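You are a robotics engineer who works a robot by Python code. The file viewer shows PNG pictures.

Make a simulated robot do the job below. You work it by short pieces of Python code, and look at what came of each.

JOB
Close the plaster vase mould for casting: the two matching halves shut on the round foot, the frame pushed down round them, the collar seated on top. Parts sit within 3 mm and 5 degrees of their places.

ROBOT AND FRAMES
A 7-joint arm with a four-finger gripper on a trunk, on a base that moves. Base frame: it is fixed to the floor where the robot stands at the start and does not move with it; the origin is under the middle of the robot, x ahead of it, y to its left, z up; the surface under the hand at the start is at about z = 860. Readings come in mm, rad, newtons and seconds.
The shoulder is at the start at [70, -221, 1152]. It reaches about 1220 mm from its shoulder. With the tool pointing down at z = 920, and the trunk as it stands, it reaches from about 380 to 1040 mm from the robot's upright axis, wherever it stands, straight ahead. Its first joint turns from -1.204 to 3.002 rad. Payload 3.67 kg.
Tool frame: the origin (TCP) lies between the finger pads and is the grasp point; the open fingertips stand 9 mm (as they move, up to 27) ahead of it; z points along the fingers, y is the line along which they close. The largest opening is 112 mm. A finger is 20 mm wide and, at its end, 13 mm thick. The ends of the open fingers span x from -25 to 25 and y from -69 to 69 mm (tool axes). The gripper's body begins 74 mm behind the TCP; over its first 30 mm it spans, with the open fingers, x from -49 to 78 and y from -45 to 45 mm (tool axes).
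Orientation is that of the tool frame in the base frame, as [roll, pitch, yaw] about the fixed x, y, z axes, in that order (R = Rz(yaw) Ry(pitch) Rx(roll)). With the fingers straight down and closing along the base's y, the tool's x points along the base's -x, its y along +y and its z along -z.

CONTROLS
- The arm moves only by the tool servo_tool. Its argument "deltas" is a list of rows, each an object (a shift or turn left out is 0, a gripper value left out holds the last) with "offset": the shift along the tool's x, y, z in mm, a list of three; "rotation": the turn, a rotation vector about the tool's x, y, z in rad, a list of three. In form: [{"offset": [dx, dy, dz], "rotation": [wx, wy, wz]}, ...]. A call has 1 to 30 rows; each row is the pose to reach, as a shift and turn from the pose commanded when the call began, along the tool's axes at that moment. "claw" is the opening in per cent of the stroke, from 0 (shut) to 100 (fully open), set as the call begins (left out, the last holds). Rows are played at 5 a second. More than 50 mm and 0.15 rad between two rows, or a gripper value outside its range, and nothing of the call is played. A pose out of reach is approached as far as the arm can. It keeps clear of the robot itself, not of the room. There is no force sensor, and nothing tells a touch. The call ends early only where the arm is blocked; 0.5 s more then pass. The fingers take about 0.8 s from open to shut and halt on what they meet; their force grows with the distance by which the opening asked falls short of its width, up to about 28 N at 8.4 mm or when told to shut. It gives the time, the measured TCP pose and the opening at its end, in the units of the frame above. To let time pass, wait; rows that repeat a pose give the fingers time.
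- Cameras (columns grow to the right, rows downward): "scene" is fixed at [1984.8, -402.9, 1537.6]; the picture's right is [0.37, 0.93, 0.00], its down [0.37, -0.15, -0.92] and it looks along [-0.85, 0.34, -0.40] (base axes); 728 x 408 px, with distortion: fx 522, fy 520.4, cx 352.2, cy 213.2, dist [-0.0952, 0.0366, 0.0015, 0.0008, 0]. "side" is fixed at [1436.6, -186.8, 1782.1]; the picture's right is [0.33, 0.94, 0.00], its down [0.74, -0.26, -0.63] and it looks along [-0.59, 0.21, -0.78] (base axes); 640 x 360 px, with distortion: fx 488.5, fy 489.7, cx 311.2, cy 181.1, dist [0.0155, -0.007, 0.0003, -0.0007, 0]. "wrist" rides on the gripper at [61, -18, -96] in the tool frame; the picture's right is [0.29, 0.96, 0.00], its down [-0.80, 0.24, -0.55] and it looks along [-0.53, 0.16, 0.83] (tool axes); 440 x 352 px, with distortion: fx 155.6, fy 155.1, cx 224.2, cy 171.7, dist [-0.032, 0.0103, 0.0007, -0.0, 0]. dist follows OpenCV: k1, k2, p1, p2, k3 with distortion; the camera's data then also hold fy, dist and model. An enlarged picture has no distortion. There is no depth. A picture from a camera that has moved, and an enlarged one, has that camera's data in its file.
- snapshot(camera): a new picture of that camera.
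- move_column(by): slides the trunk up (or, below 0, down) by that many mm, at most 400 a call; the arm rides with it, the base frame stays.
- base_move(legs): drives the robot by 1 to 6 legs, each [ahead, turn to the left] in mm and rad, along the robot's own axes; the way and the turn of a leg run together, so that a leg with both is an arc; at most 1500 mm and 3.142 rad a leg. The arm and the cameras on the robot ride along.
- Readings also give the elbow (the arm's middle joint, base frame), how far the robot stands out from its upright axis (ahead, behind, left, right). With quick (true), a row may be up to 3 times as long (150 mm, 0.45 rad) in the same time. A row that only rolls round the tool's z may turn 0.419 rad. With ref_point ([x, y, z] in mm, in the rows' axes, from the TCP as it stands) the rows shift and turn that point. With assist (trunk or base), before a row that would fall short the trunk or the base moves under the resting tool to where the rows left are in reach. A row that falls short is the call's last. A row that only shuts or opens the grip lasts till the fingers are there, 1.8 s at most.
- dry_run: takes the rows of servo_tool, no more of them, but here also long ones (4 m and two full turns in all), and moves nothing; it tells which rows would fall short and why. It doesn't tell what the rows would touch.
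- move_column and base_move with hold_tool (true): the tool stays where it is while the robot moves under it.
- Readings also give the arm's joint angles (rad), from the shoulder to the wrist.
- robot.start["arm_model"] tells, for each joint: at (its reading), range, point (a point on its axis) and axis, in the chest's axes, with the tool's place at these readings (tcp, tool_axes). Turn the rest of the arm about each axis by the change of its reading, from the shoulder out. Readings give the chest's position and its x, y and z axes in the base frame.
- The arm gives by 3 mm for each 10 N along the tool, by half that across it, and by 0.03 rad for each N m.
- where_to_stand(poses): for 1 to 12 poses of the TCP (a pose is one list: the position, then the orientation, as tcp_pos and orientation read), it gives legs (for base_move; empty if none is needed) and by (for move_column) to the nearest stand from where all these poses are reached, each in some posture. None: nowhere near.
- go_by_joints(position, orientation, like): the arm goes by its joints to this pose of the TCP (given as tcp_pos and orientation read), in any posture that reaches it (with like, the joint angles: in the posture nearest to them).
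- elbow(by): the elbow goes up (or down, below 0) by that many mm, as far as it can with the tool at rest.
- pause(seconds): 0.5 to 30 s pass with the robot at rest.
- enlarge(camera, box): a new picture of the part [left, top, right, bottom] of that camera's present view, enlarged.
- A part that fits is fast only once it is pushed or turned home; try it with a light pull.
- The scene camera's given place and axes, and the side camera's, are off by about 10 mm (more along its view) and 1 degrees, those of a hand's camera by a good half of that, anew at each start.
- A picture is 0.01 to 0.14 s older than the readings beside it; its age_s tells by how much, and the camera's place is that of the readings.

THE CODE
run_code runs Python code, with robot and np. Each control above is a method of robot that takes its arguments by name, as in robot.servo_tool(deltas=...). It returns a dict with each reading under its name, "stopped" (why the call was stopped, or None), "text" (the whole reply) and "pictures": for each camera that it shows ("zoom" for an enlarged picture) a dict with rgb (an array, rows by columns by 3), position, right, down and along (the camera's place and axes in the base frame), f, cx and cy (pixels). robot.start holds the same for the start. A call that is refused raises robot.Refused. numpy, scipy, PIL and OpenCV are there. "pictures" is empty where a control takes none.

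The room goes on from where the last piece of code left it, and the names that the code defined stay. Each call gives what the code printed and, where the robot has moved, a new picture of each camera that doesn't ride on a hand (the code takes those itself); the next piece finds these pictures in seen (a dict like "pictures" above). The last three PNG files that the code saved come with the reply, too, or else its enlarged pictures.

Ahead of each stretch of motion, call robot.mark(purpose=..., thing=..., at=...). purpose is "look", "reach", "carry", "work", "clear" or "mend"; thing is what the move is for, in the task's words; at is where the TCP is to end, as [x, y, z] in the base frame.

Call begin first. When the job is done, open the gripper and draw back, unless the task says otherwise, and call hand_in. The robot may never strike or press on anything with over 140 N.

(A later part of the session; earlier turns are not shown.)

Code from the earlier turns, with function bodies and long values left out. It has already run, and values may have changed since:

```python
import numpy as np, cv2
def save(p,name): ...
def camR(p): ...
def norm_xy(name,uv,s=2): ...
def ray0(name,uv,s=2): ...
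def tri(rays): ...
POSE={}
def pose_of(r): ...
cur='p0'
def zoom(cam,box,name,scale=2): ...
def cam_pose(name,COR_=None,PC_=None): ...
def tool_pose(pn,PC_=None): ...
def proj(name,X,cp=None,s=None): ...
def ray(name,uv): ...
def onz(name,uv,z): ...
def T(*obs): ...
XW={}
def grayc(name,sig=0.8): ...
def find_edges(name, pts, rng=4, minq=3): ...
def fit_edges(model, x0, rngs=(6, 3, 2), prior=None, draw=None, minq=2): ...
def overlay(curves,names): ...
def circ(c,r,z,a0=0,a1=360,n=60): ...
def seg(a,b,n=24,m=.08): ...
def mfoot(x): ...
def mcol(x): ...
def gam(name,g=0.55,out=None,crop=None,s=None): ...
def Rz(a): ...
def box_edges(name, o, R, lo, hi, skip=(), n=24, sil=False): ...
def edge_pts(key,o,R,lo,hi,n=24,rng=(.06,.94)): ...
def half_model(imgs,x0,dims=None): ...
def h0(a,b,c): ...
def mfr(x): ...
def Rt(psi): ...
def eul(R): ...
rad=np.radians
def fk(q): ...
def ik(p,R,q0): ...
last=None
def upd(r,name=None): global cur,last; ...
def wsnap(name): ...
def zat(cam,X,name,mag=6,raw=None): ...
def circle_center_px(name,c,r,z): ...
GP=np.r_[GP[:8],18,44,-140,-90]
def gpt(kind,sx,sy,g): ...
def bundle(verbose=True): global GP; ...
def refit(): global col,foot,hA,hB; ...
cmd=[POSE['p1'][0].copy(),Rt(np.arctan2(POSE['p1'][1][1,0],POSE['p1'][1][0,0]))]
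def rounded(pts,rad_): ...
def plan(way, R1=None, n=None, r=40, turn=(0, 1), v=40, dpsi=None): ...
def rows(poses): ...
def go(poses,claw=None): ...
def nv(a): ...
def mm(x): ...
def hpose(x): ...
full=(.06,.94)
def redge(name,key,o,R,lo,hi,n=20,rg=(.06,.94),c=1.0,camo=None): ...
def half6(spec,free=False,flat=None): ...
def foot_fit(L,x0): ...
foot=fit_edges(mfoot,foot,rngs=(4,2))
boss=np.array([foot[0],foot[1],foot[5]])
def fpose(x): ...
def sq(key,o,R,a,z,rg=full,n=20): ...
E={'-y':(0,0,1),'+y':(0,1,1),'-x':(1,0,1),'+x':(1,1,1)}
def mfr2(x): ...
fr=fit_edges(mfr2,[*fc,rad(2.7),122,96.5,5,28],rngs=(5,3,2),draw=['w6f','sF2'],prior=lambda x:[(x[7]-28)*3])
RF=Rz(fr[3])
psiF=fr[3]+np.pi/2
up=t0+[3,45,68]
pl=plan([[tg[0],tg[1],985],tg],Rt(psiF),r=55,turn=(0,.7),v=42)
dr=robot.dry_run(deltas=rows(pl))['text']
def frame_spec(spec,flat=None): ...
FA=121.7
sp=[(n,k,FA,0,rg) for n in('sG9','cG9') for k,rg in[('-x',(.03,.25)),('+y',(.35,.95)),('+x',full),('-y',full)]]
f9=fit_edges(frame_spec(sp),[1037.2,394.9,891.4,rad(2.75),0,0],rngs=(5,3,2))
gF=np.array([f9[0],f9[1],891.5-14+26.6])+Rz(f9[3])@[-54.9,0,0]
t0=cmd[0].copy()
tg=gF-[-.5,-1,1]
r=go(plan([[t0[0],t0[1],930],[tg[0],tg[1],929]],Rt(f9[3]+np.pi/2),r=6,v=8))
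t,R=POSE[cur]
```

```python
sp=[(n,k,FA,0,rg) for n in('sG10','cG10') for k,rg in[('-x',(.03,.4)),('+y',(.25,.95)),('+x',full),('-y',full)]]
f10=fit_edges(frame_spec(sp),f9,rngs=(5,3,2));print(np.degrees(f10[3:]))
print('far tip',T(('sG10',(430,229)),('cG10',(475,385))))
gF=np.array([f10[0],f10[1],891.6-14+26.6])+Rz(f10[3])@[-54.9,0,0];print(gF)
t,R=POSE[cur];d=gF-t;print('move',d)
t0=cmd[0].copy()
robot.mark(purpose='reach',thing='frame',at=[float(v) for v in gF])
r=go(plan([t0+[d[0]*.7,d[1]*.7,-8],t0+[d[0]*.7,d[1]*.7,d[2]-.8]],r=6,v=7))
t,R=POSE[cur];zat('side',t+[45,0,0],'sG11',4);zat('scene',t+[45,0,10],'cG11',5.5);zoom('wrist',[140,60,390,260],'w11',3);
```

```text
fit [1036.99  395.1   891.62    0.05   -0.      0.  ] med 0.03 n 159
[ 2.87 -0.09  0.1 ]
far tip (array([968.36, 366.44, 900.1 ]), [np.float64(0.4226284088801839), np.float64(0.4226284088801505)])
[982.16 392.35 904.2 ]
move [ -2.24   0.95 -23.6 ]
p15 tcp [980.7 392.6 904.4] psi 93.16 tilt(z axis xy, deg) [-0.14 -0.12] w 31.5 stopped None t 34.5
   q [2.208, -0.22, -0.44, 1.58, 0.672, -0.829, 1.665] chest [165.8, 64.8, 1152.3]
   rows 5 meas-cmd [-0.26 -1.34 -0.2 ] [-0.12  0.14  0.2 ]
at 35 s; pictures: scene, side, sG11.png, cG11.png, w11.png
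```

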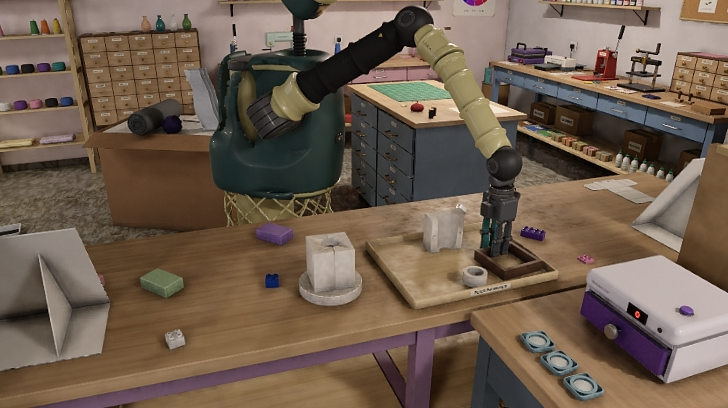

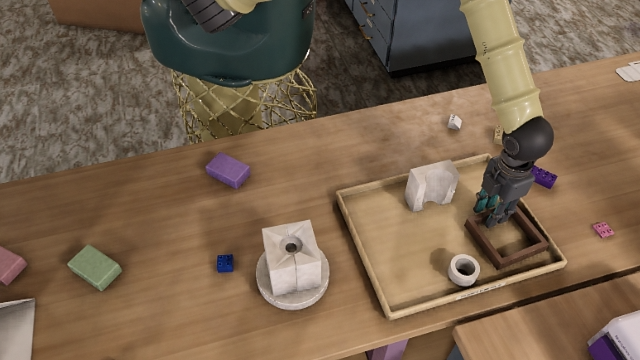

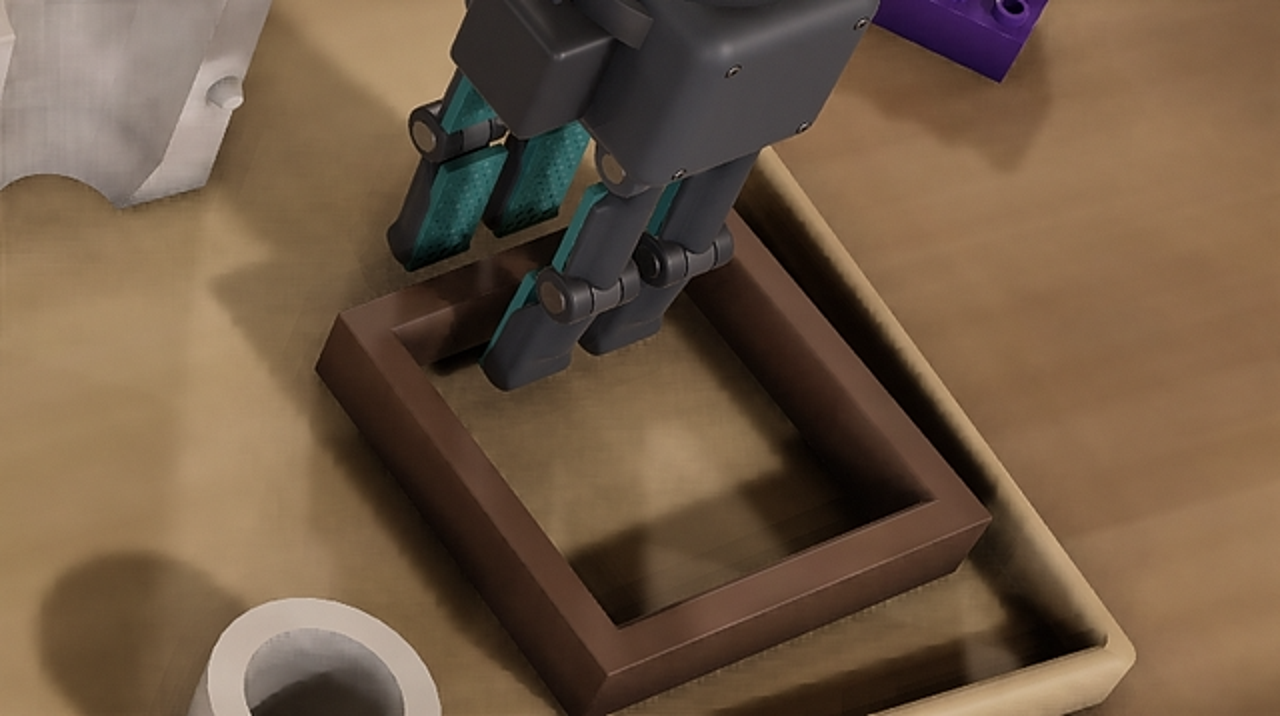

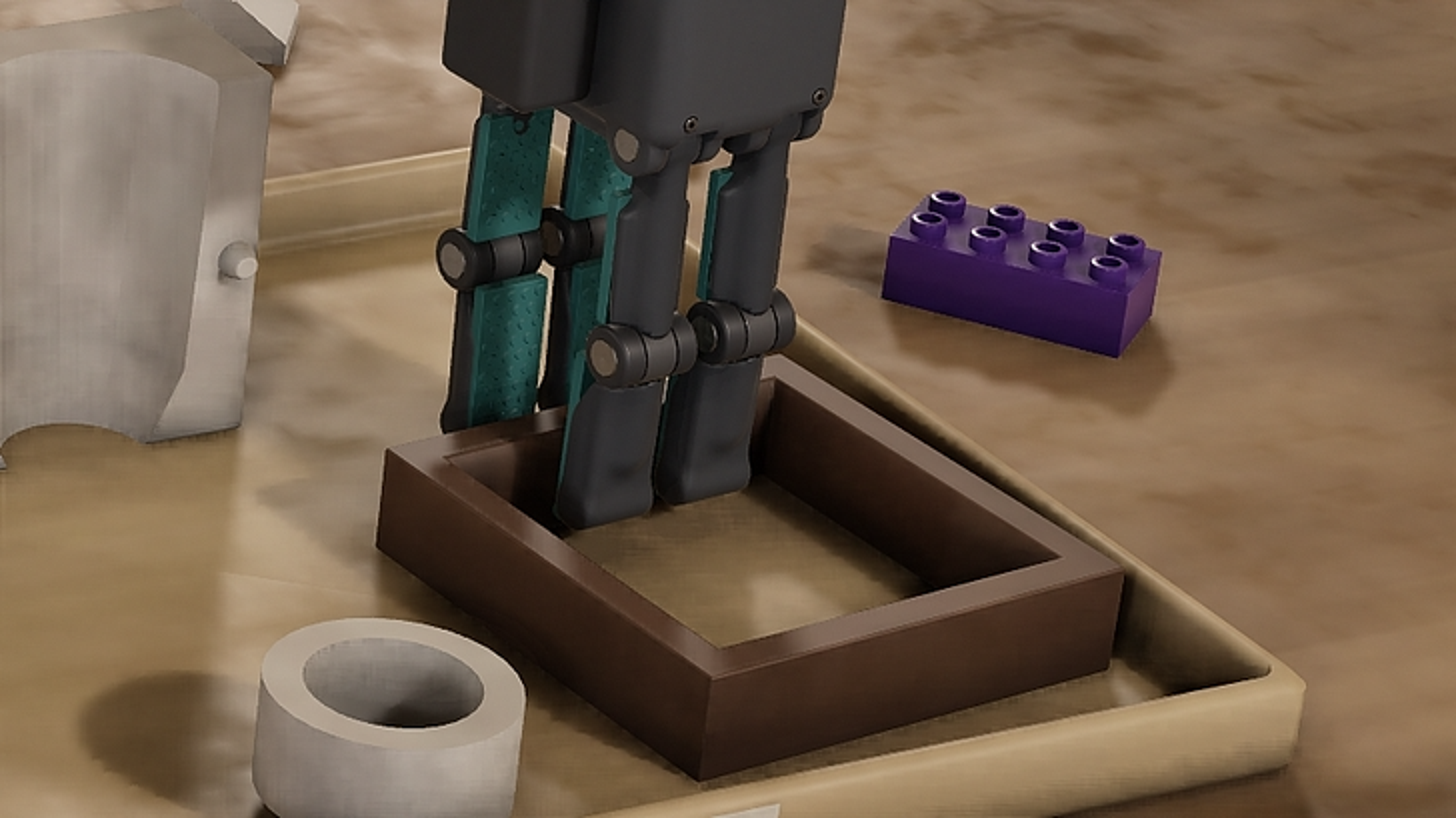

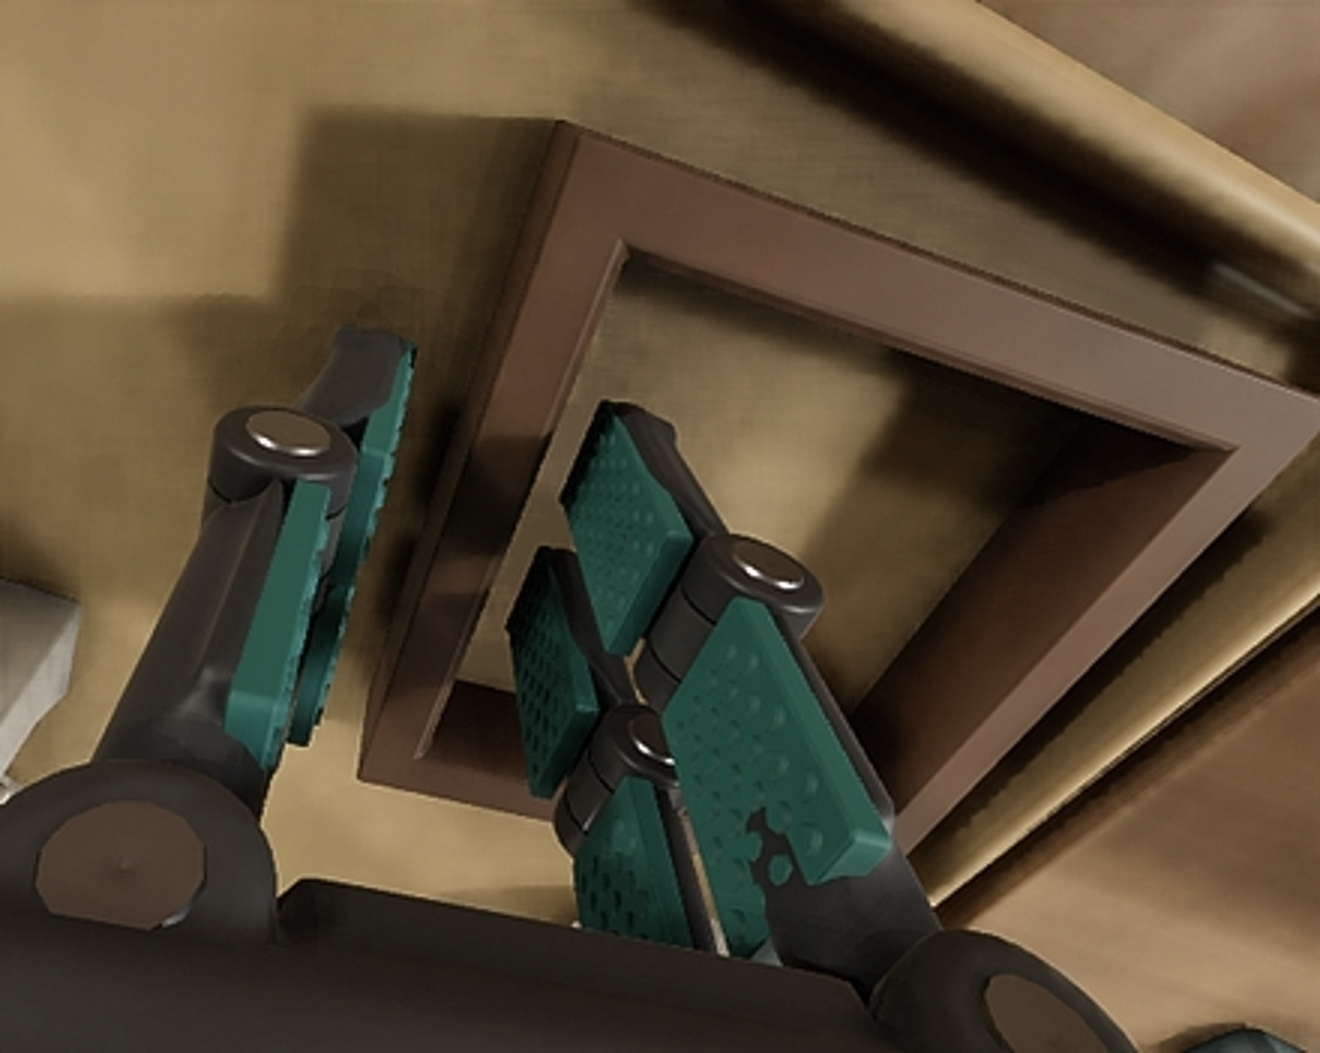

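```python
r=go([(cmd[0],cmd[1])],claw=0)
assert 8<r['grip_width']<16
t0=cmd[0].copy()
robot.mark(purpose='carry',thing='frame',at=[911.,-58.,1012.])
r=go(plan([t0+[0,0,50]],v=16))
t,R=POSE[cur];zat('side',t+[45,0,-10],'sG12',4);zat('scene',t+[45,0,0],'cG12',5.5);zoom('wrist',[155,60,405,260],'w12',3);
```

```text
p16 tcp [981.1 392.5 905.8] psi 93.16 tilt(z axis xy, deg) [-0.03 -0.12] w 12.4 stopped None t 35.3
   q [2.208, -0.22, -0.44, 1.58, 0.672, -0.829, 1.665] chest [165.7, 64.8, 1152.3]
   rows 1 meas-cmd [ 0.14 -1.44  1.2 ] [-0.12  0.03  0.2 ]
p17 tcp [983.  393.  954.9] psi 93.16 tilt(z axis xy, deg) [-0.2  -0.13] w 12.4 stopped None t 36.8
   q [2.279, -0.206, -0.424, 1.574, 0.597, -0.881, 1.716] chest [164.6, 64.3, 1151.7]
   rows 5 meas-cmd [ 2.04 -0.94  0.3 ] [-0.13  0.2   0.2 ]
at 37 s; pictures: scene, side, sG12.png, cG12.png, w12.png
```

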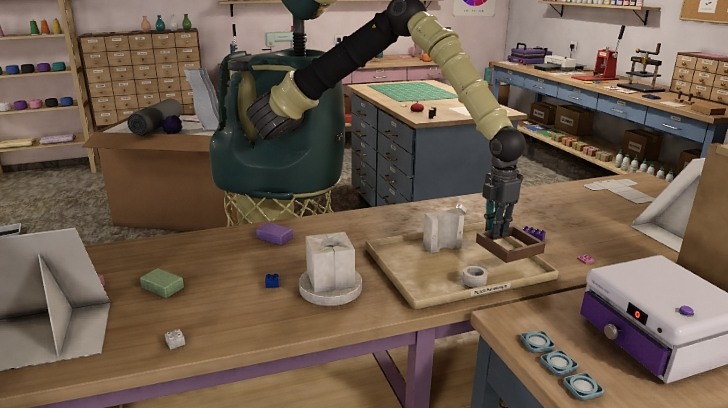

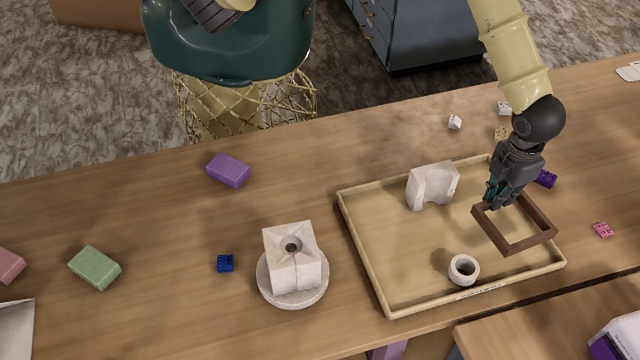

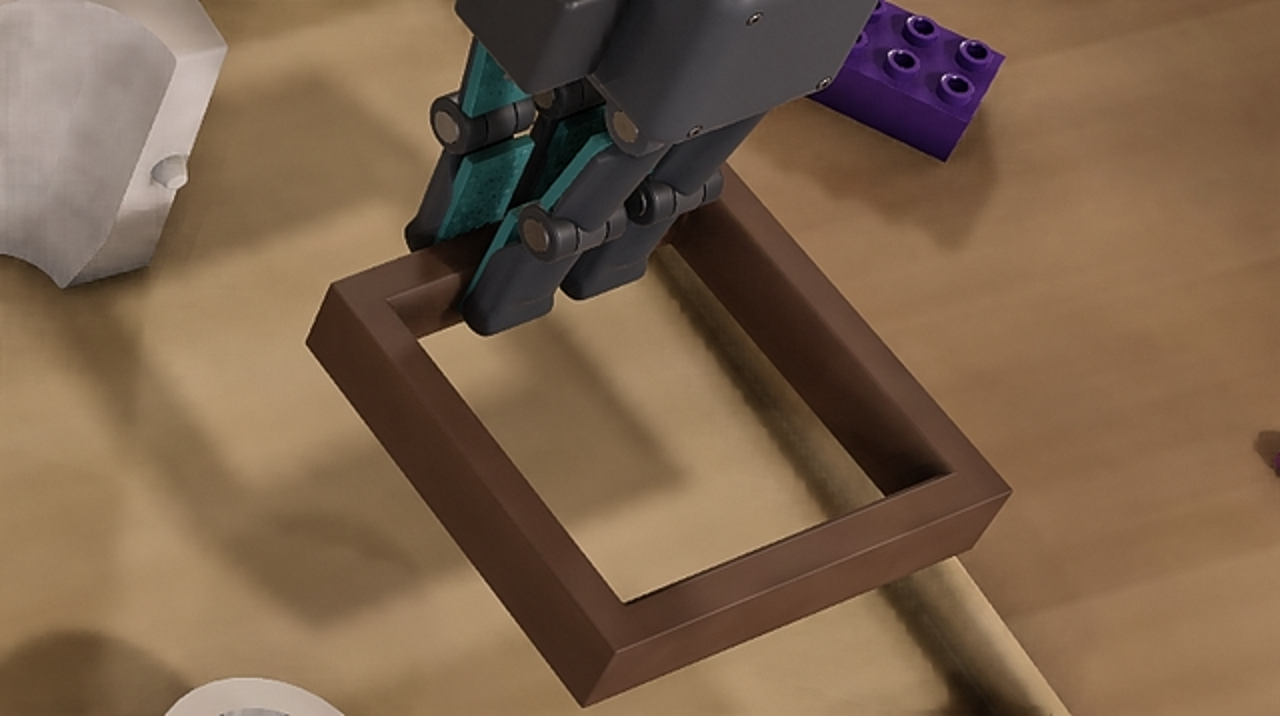

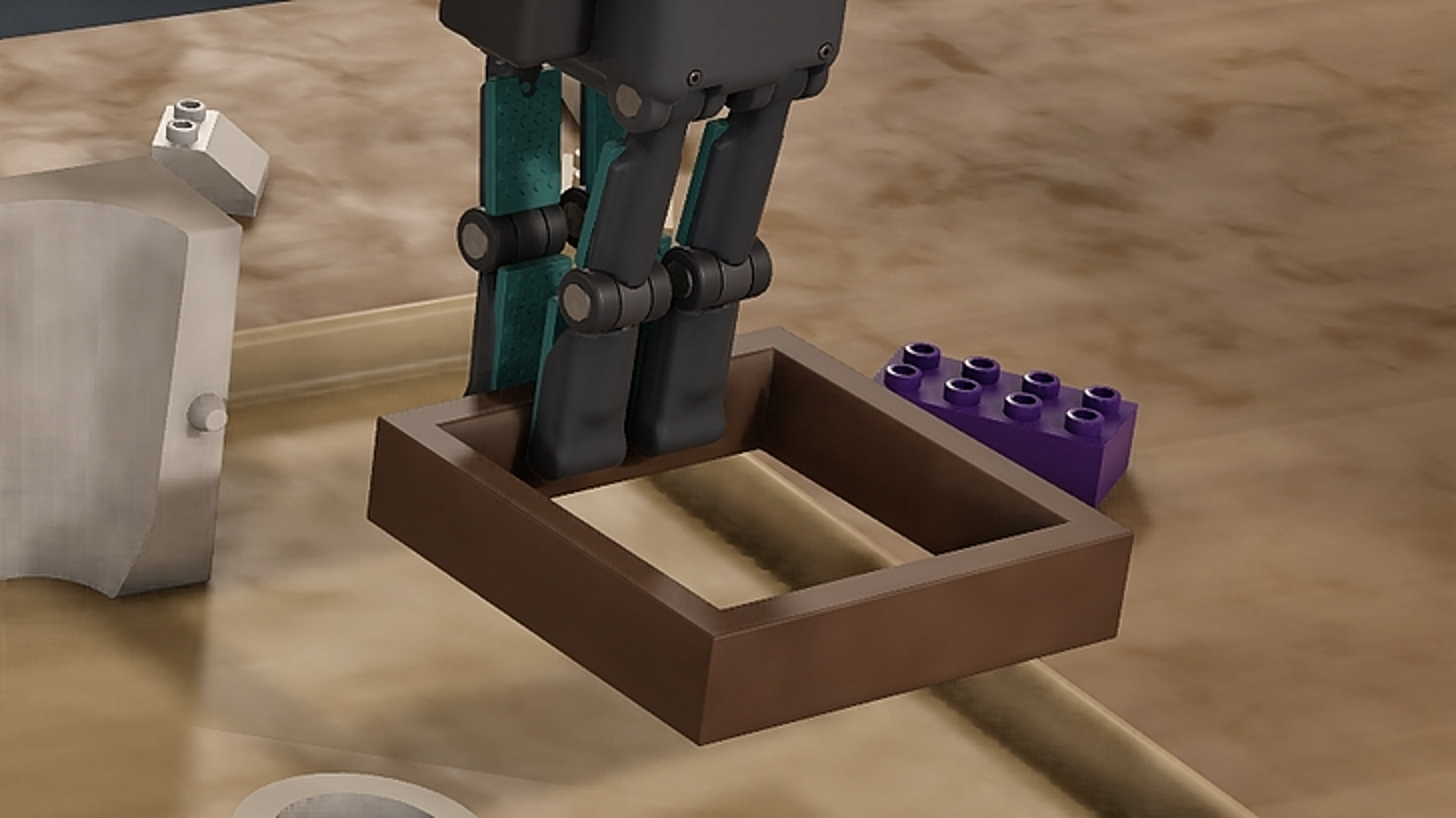

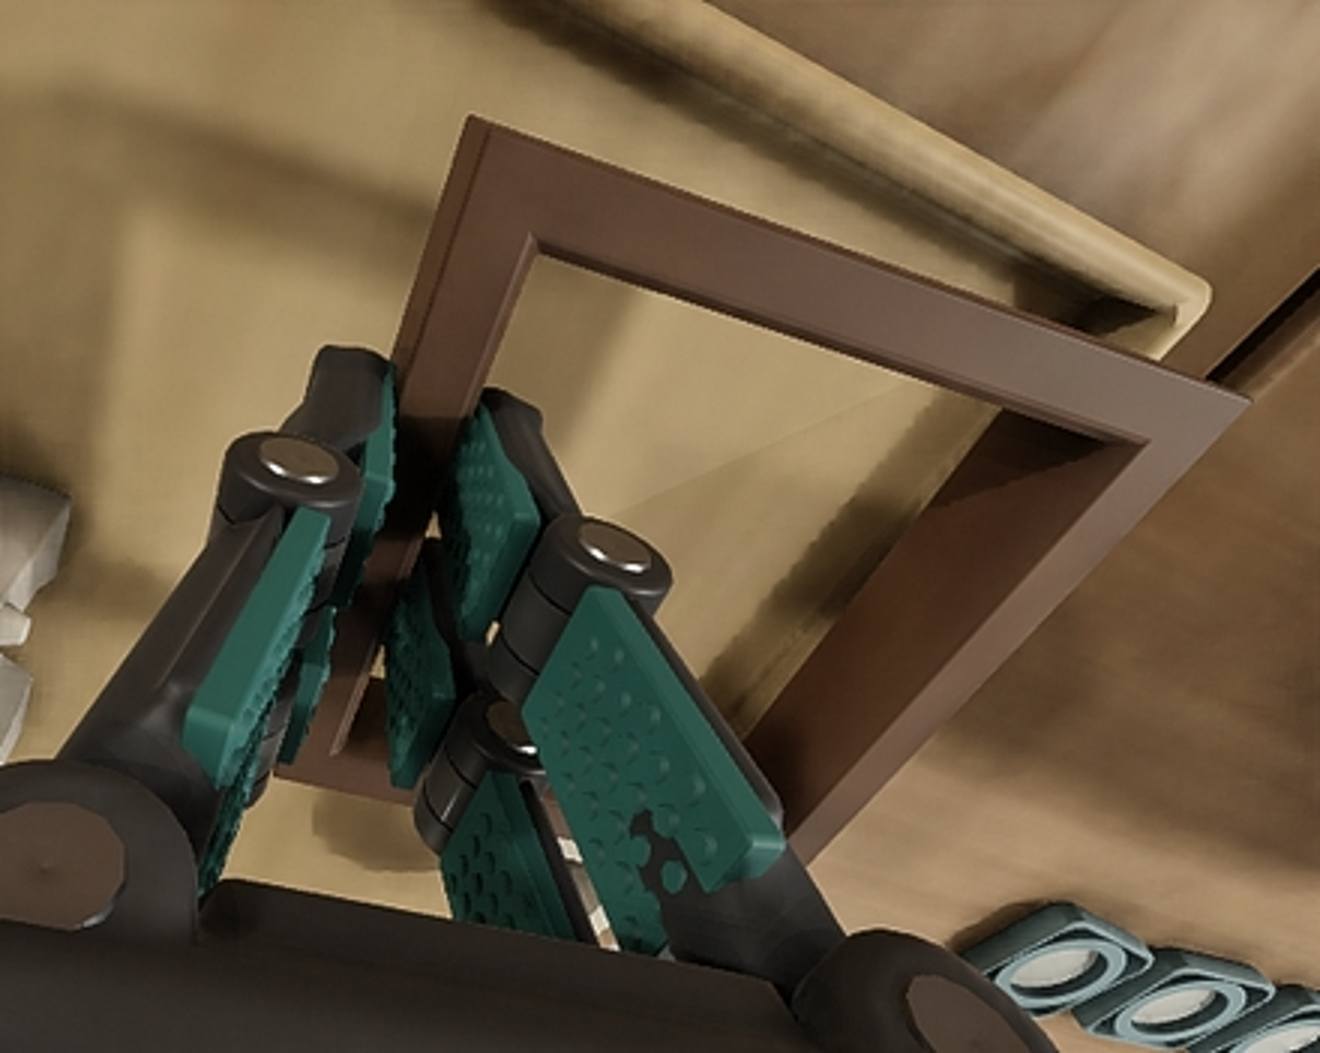

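```python
sp=[(n,k,FA,0,rg) for n in('sG12','cG12') for k,rg in[('-x',(.03,.25)),('+y',(.3,.95)),('+x',full),('-y',full)]]+[(n,k,FA,-28,full) for n in('sG12','cG12') for k in('+x','-y')]
pts=np.array([T(('sG12',a_),('cG12',b_))[0] for a_,b_ in[((1013,491),(1134,533)),((615,651),(715,638)),((331,283),(380,417))]]);print(pts)
f12=fit_edges(frame_spec(sp),[*(pts[0]+pts[2])/2,rad(3.1),0,0],rngs=(5,3,2),draw=['cG12']);print(np.degrees(f12[3:]))
t,R=POSE[cur];oF,RFm=fpose(f12);Ft=R.T@(oF-t);FR=R.T@RFm;print('frame top centre in tool',Ft)
def mould_model(imgs,keys,fixz=None):
    co={n:cam_pose(n)[0] for n in imgs}
    def m(x):
        o,R=hpose([*x[:4],0,0]);D,L,H=x[4:7]
        return [(n,redge(n,k,o,R,[-D/2,-L/2,0],[D/2,L/2,H],24,rg,1.0,co[n])) for n in imgs for k,rg in keys]
    return m
mk=[(k,full) for k in[(0,0,0),(0,1,1),(0,0,1),(1,1,1),(2,1,0),(2,0,1)]]
M=fit_edges(mould_model(['s9','c9'],mk),[965.7,-65.3,883.7,rad(82.8),95.8,95.3,100],rngs=(4,2,2),draw=['s9','c9'],prior=lambda x:[(x[2]-foot[5])*3]);print(np.degrees(M[3]))
```

```text
[[1093.9   459.84  940.86]
 [1099.68  339.08  940.7 ]
 [ 978.87  332.73  941.26]]
fit [1036.12  396.24  941.32    0.05   -0.     -0.  ] med 0.29 n 239
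[ 2.95 -0.24 -0.18]
frame top centre in tool [ 0.33 53.27 13.39]
fit [965.73 -65.43 883.94   1.45  96.04  94.75  99.87] med 0.25 n 284
83.15088830568618
at 37 s; pictures: o_cG12.png, o_s9.png, o_c9.png
```

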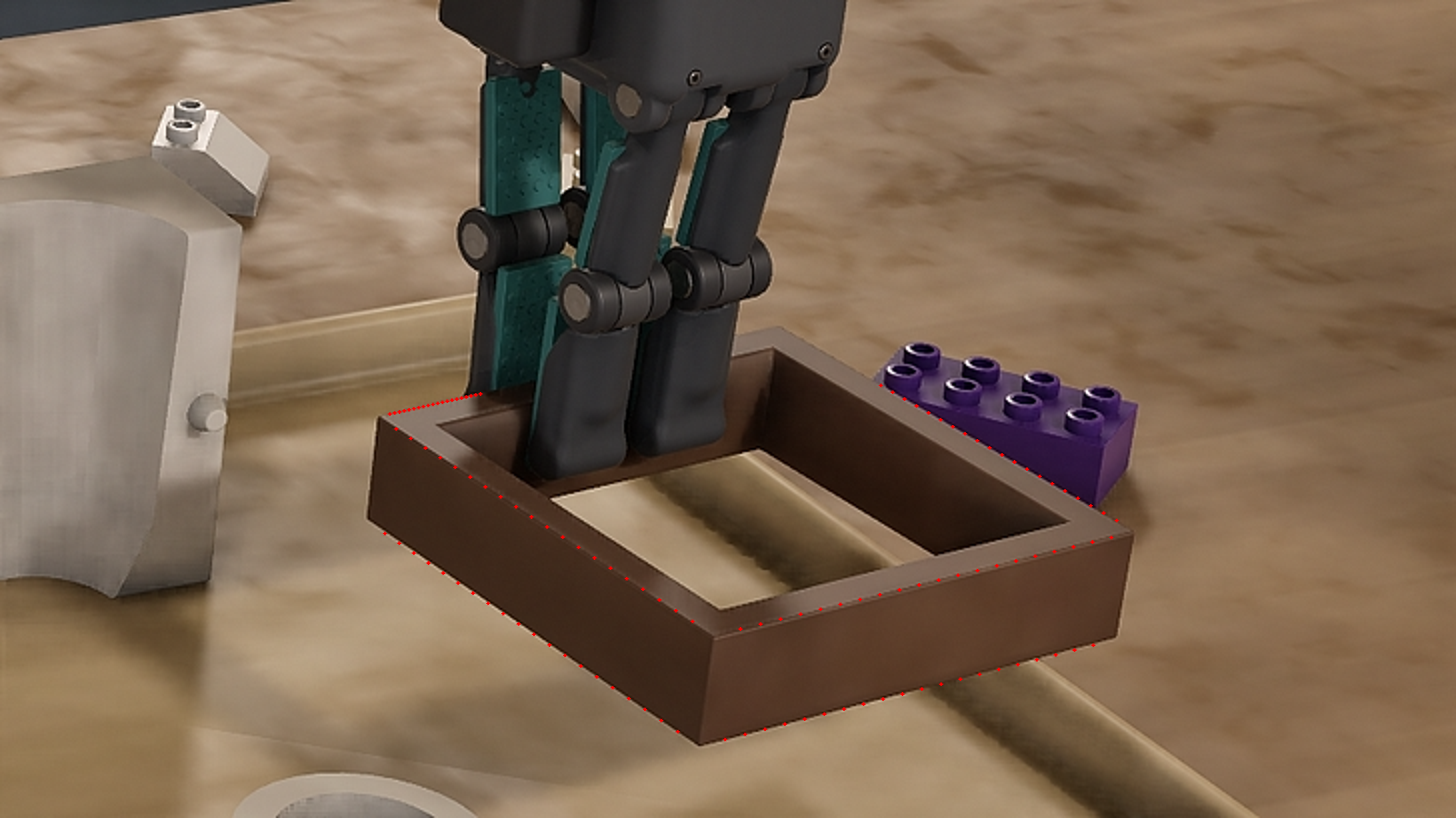

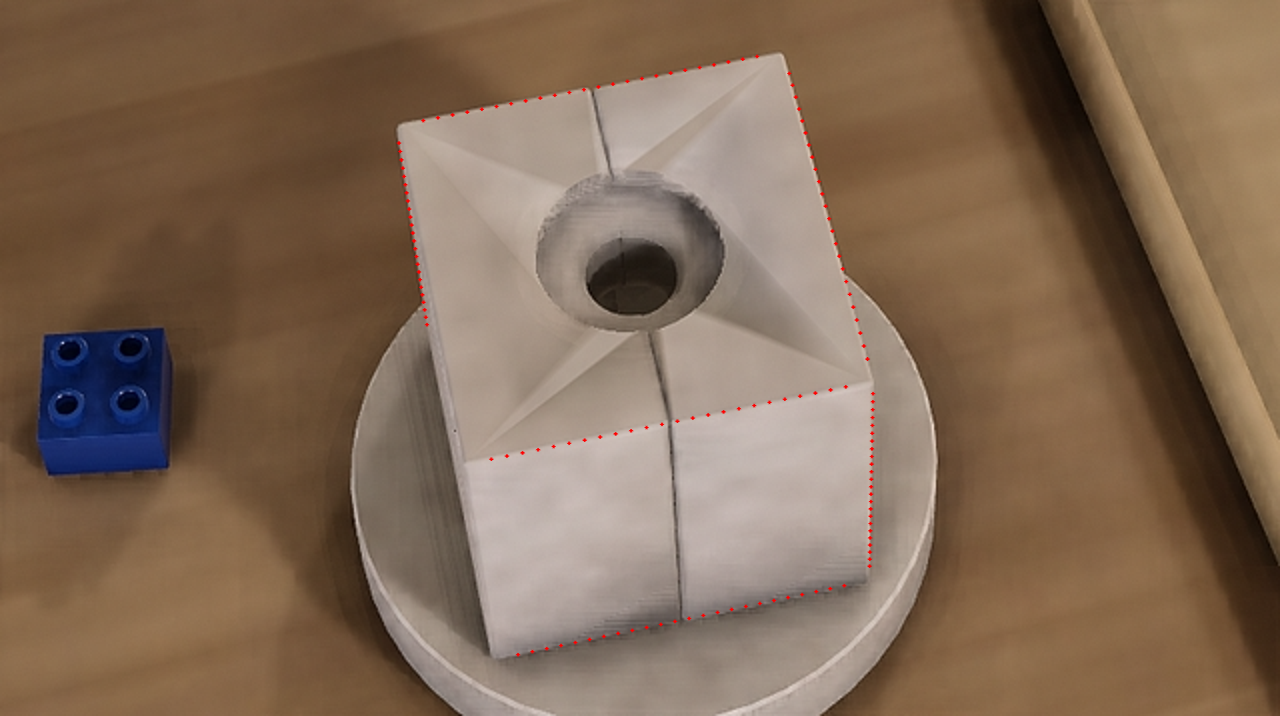

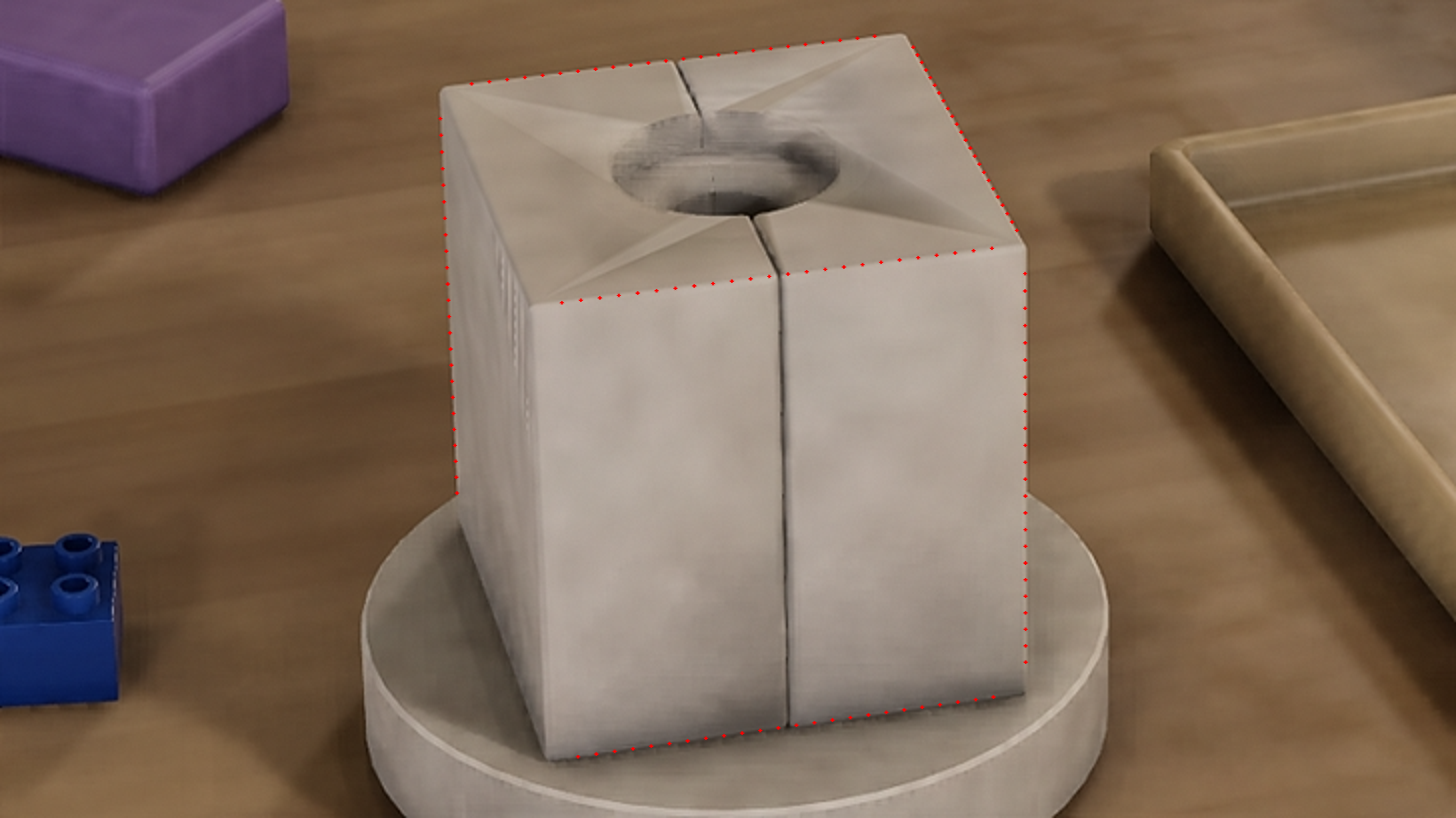

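```python
YM=rad(83.0);Rg=Rt(YM+rad(.05));Mtop=np.array([M[0],M[1],983.8])
hov=Mtop+[0,0,38]-Rg@np.array([.3,54.0,13.4])-np.array([-.3,-.8,.8]);t0=cmd[0].copy();print(hov)
pl=plan([[t0[0],t0[1]-15,1062],[hov[0],hov[1],1060],hov],Rg,r=[60,22],turn=(.15,.8),v=34)
print(np.array([p for p,_ in pl]));dr=robot.dry_run(deltas=rows(pl))['text'];print(dr)
if 'every row' in dr:
    robot.mark(purpose='carry',thing='frame',at=[float(v) for v in hov-[0,0,23]])
    r=go(pl)
    zat('side',Mtop+[0,0,5],'s13',4);zat('scene',Mtop+[0,0,5],'c13',6);zoom('wrist',[155,60,405,260],'w13',3)
```

```text
[ 912.39  -58.39 1034.4 ]
[[ 980.96  393.52  957.6 ]
 [ 980.96  392.26  966.59]
 [ 980.96  390.17  981.57]
 [ 980.96  387.24 1002.55]
 [ 980.37  379.86 1028.65]
 [ 977.58  358.66 1052.51]
 [ 972.86  327.29 1061.48]
 [ 967.71  294.41 1061.61]
 [ 962.55  261.53 1061.46]
 [ 957.4   228.65 1061.31]
 [ 952.24  195.76 1061.16]
 [ 947.08  162.88 1061.01]
 [ 941.93  129.99 1060.86]
 [ 936.77   97.11 1060.71]
 [ 931.62   64.23 1060.56]
 [ 926.46   31.34 1060.41]
 [ 921.42   -0.79 1060.26]
 [ 917.21  -27.7  1060.14]
 [ 913.97  -48.31 1057.8 ]
 [ 912.55  -57.39 1046.42]
 [ 912.39  -58.39 1037.43]
 [ 912.39  -58.39 1034.4 ]]
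every row is in reach
p18 tcp [ 912.7  -62.4 1034.7] psi 82.91 tilt(z axis xy, deg) [ 0.08 -0.07] w 12.4 stopped None t 41.7
   q [2.704, 0.113, -0.841, 2.119, 0.401, -0.682, 1.309] chest [164.7, 64.0, 1151.7]
   rows 22 meas-cmd [ 0.31 -4.01  0.3 ] [-0.07 -0.08 -0.14]
at 42 s; pictures: scene, side, s13.png, c13.png, w13.png
```

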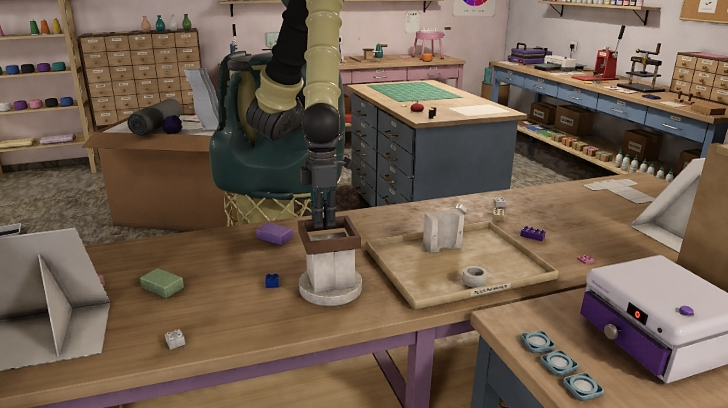

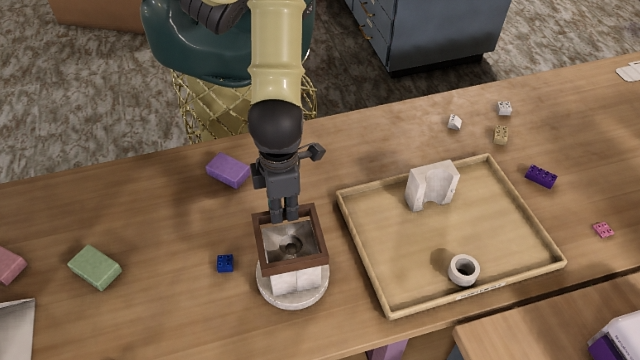

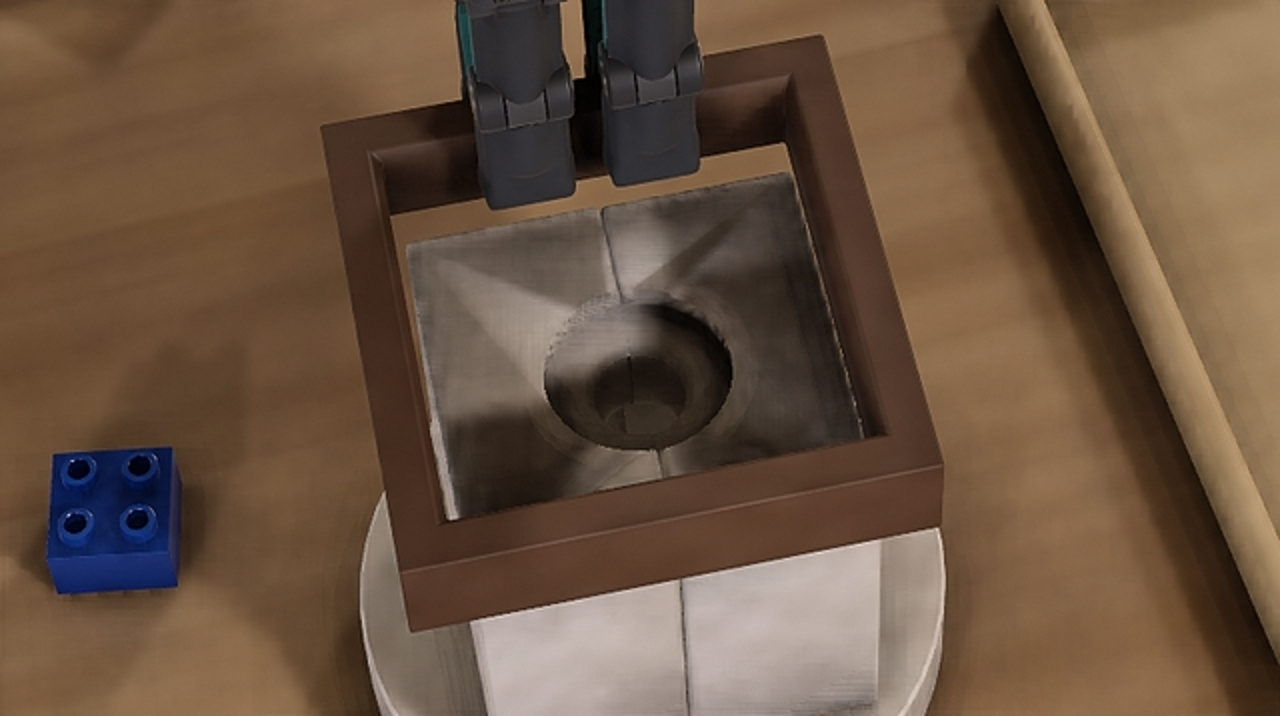

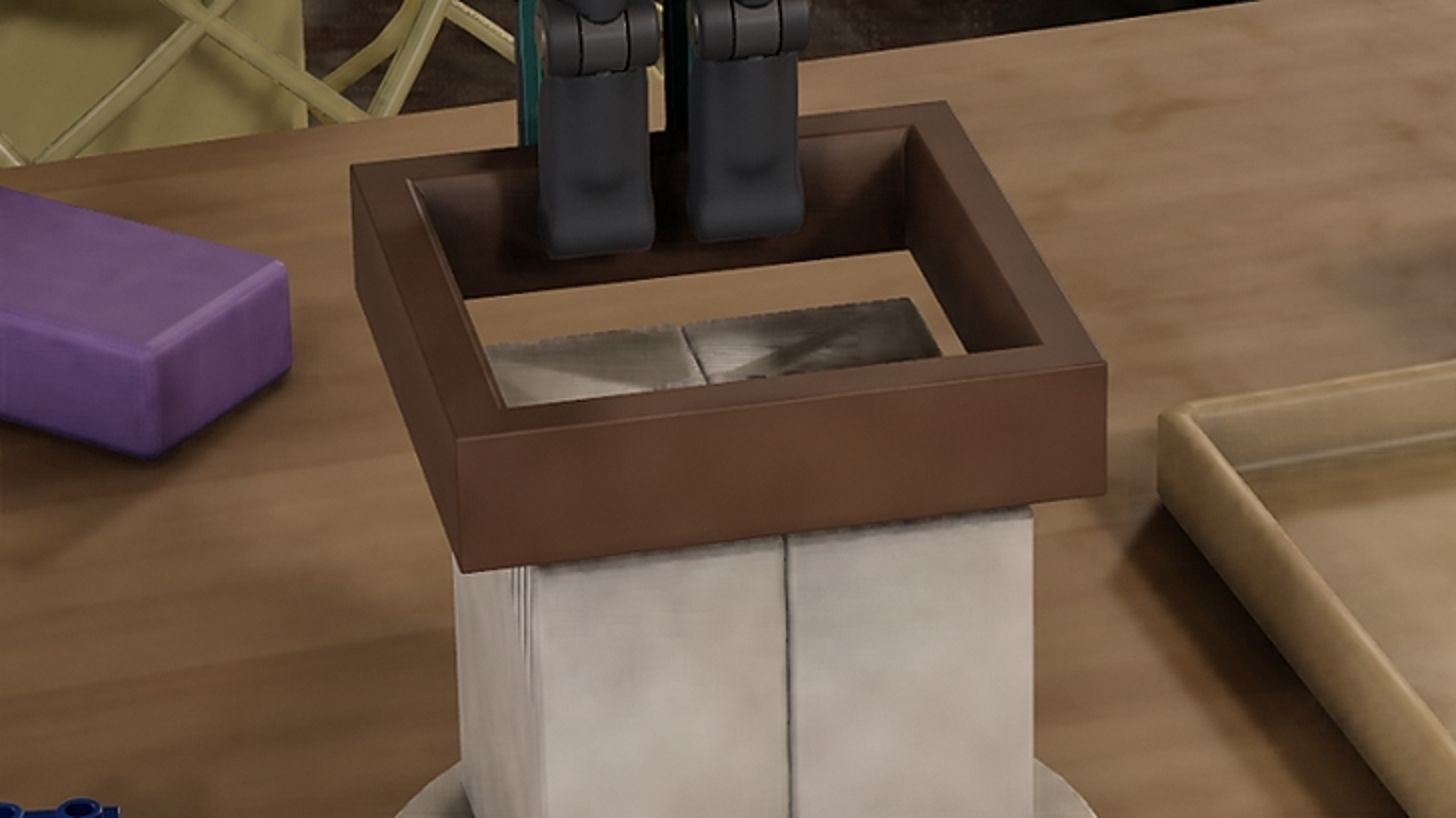

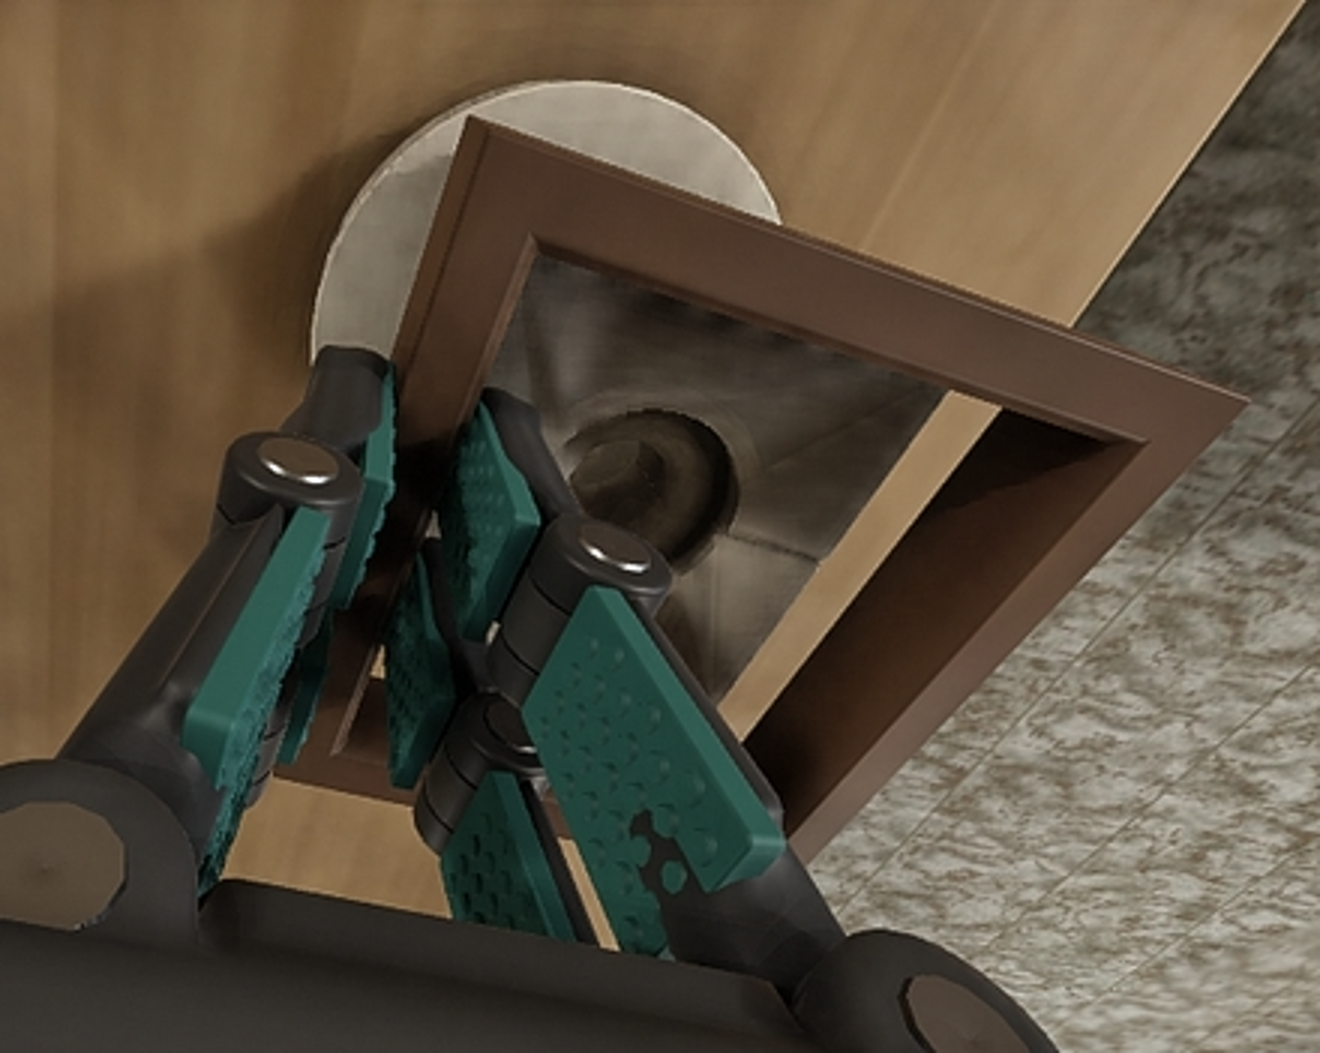

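```python
s=robot.snapshot(camera='side');print({k:v for k,v in s.items() if k not in('pictures','text')})
def fsp(ns):return [(n,k,FA,0,rg) for n in ns for k,rg in[('-x',(.03,.25)),('-x',(.8,.97)),('+y',full),('+x',full)]]+[(n,'+x',FA,-28,full) for n in ns]+[(ns[0],'-y',FA,0,full),(ns[1],'-y',FA,-28,full)]
pts=np.array([T(('s13',a_),('c13',b_))[0] for a_,b_ in[((944,464),(1108,362)),((400,572),(458,439)),((320,126),(350,164)),((823,35),(947,100))]]);print(pts,pts.mean(0))
f13=fit_edges(frame_spec(fsp(['s13','c13'])),[*pts.mean(0),rad(-7),0,0],rngs=(4,2,2),draw=['s13','c13']);print(np.degrees(f13[3:]))
o,Rf=fpose(f13);print('frame bottom centre - mould top',o+Rf@[0,0,-28]-Mtop)
```

```text
{'stopped': None, 'taken': ''}
[[1033.93  -14.69 1019.92]
 [1018.9  -135.28 1020.05]
 [ 898.95 -120.65 1020.48]
 [ 914.23   -0.13 1020.38]] [ 966.5   -67.69 1020.21]
fit [ 965.97  -67.85 1020.15   -0.12   -0.     -0.  ] med 0.25 n 218
[-7.11 -0.1  -0.18]
frame bottom centre - mould top [ 0.33 -2.47  8.35]
at 42 s; pictures: o_s13.png, o_c13.png
```

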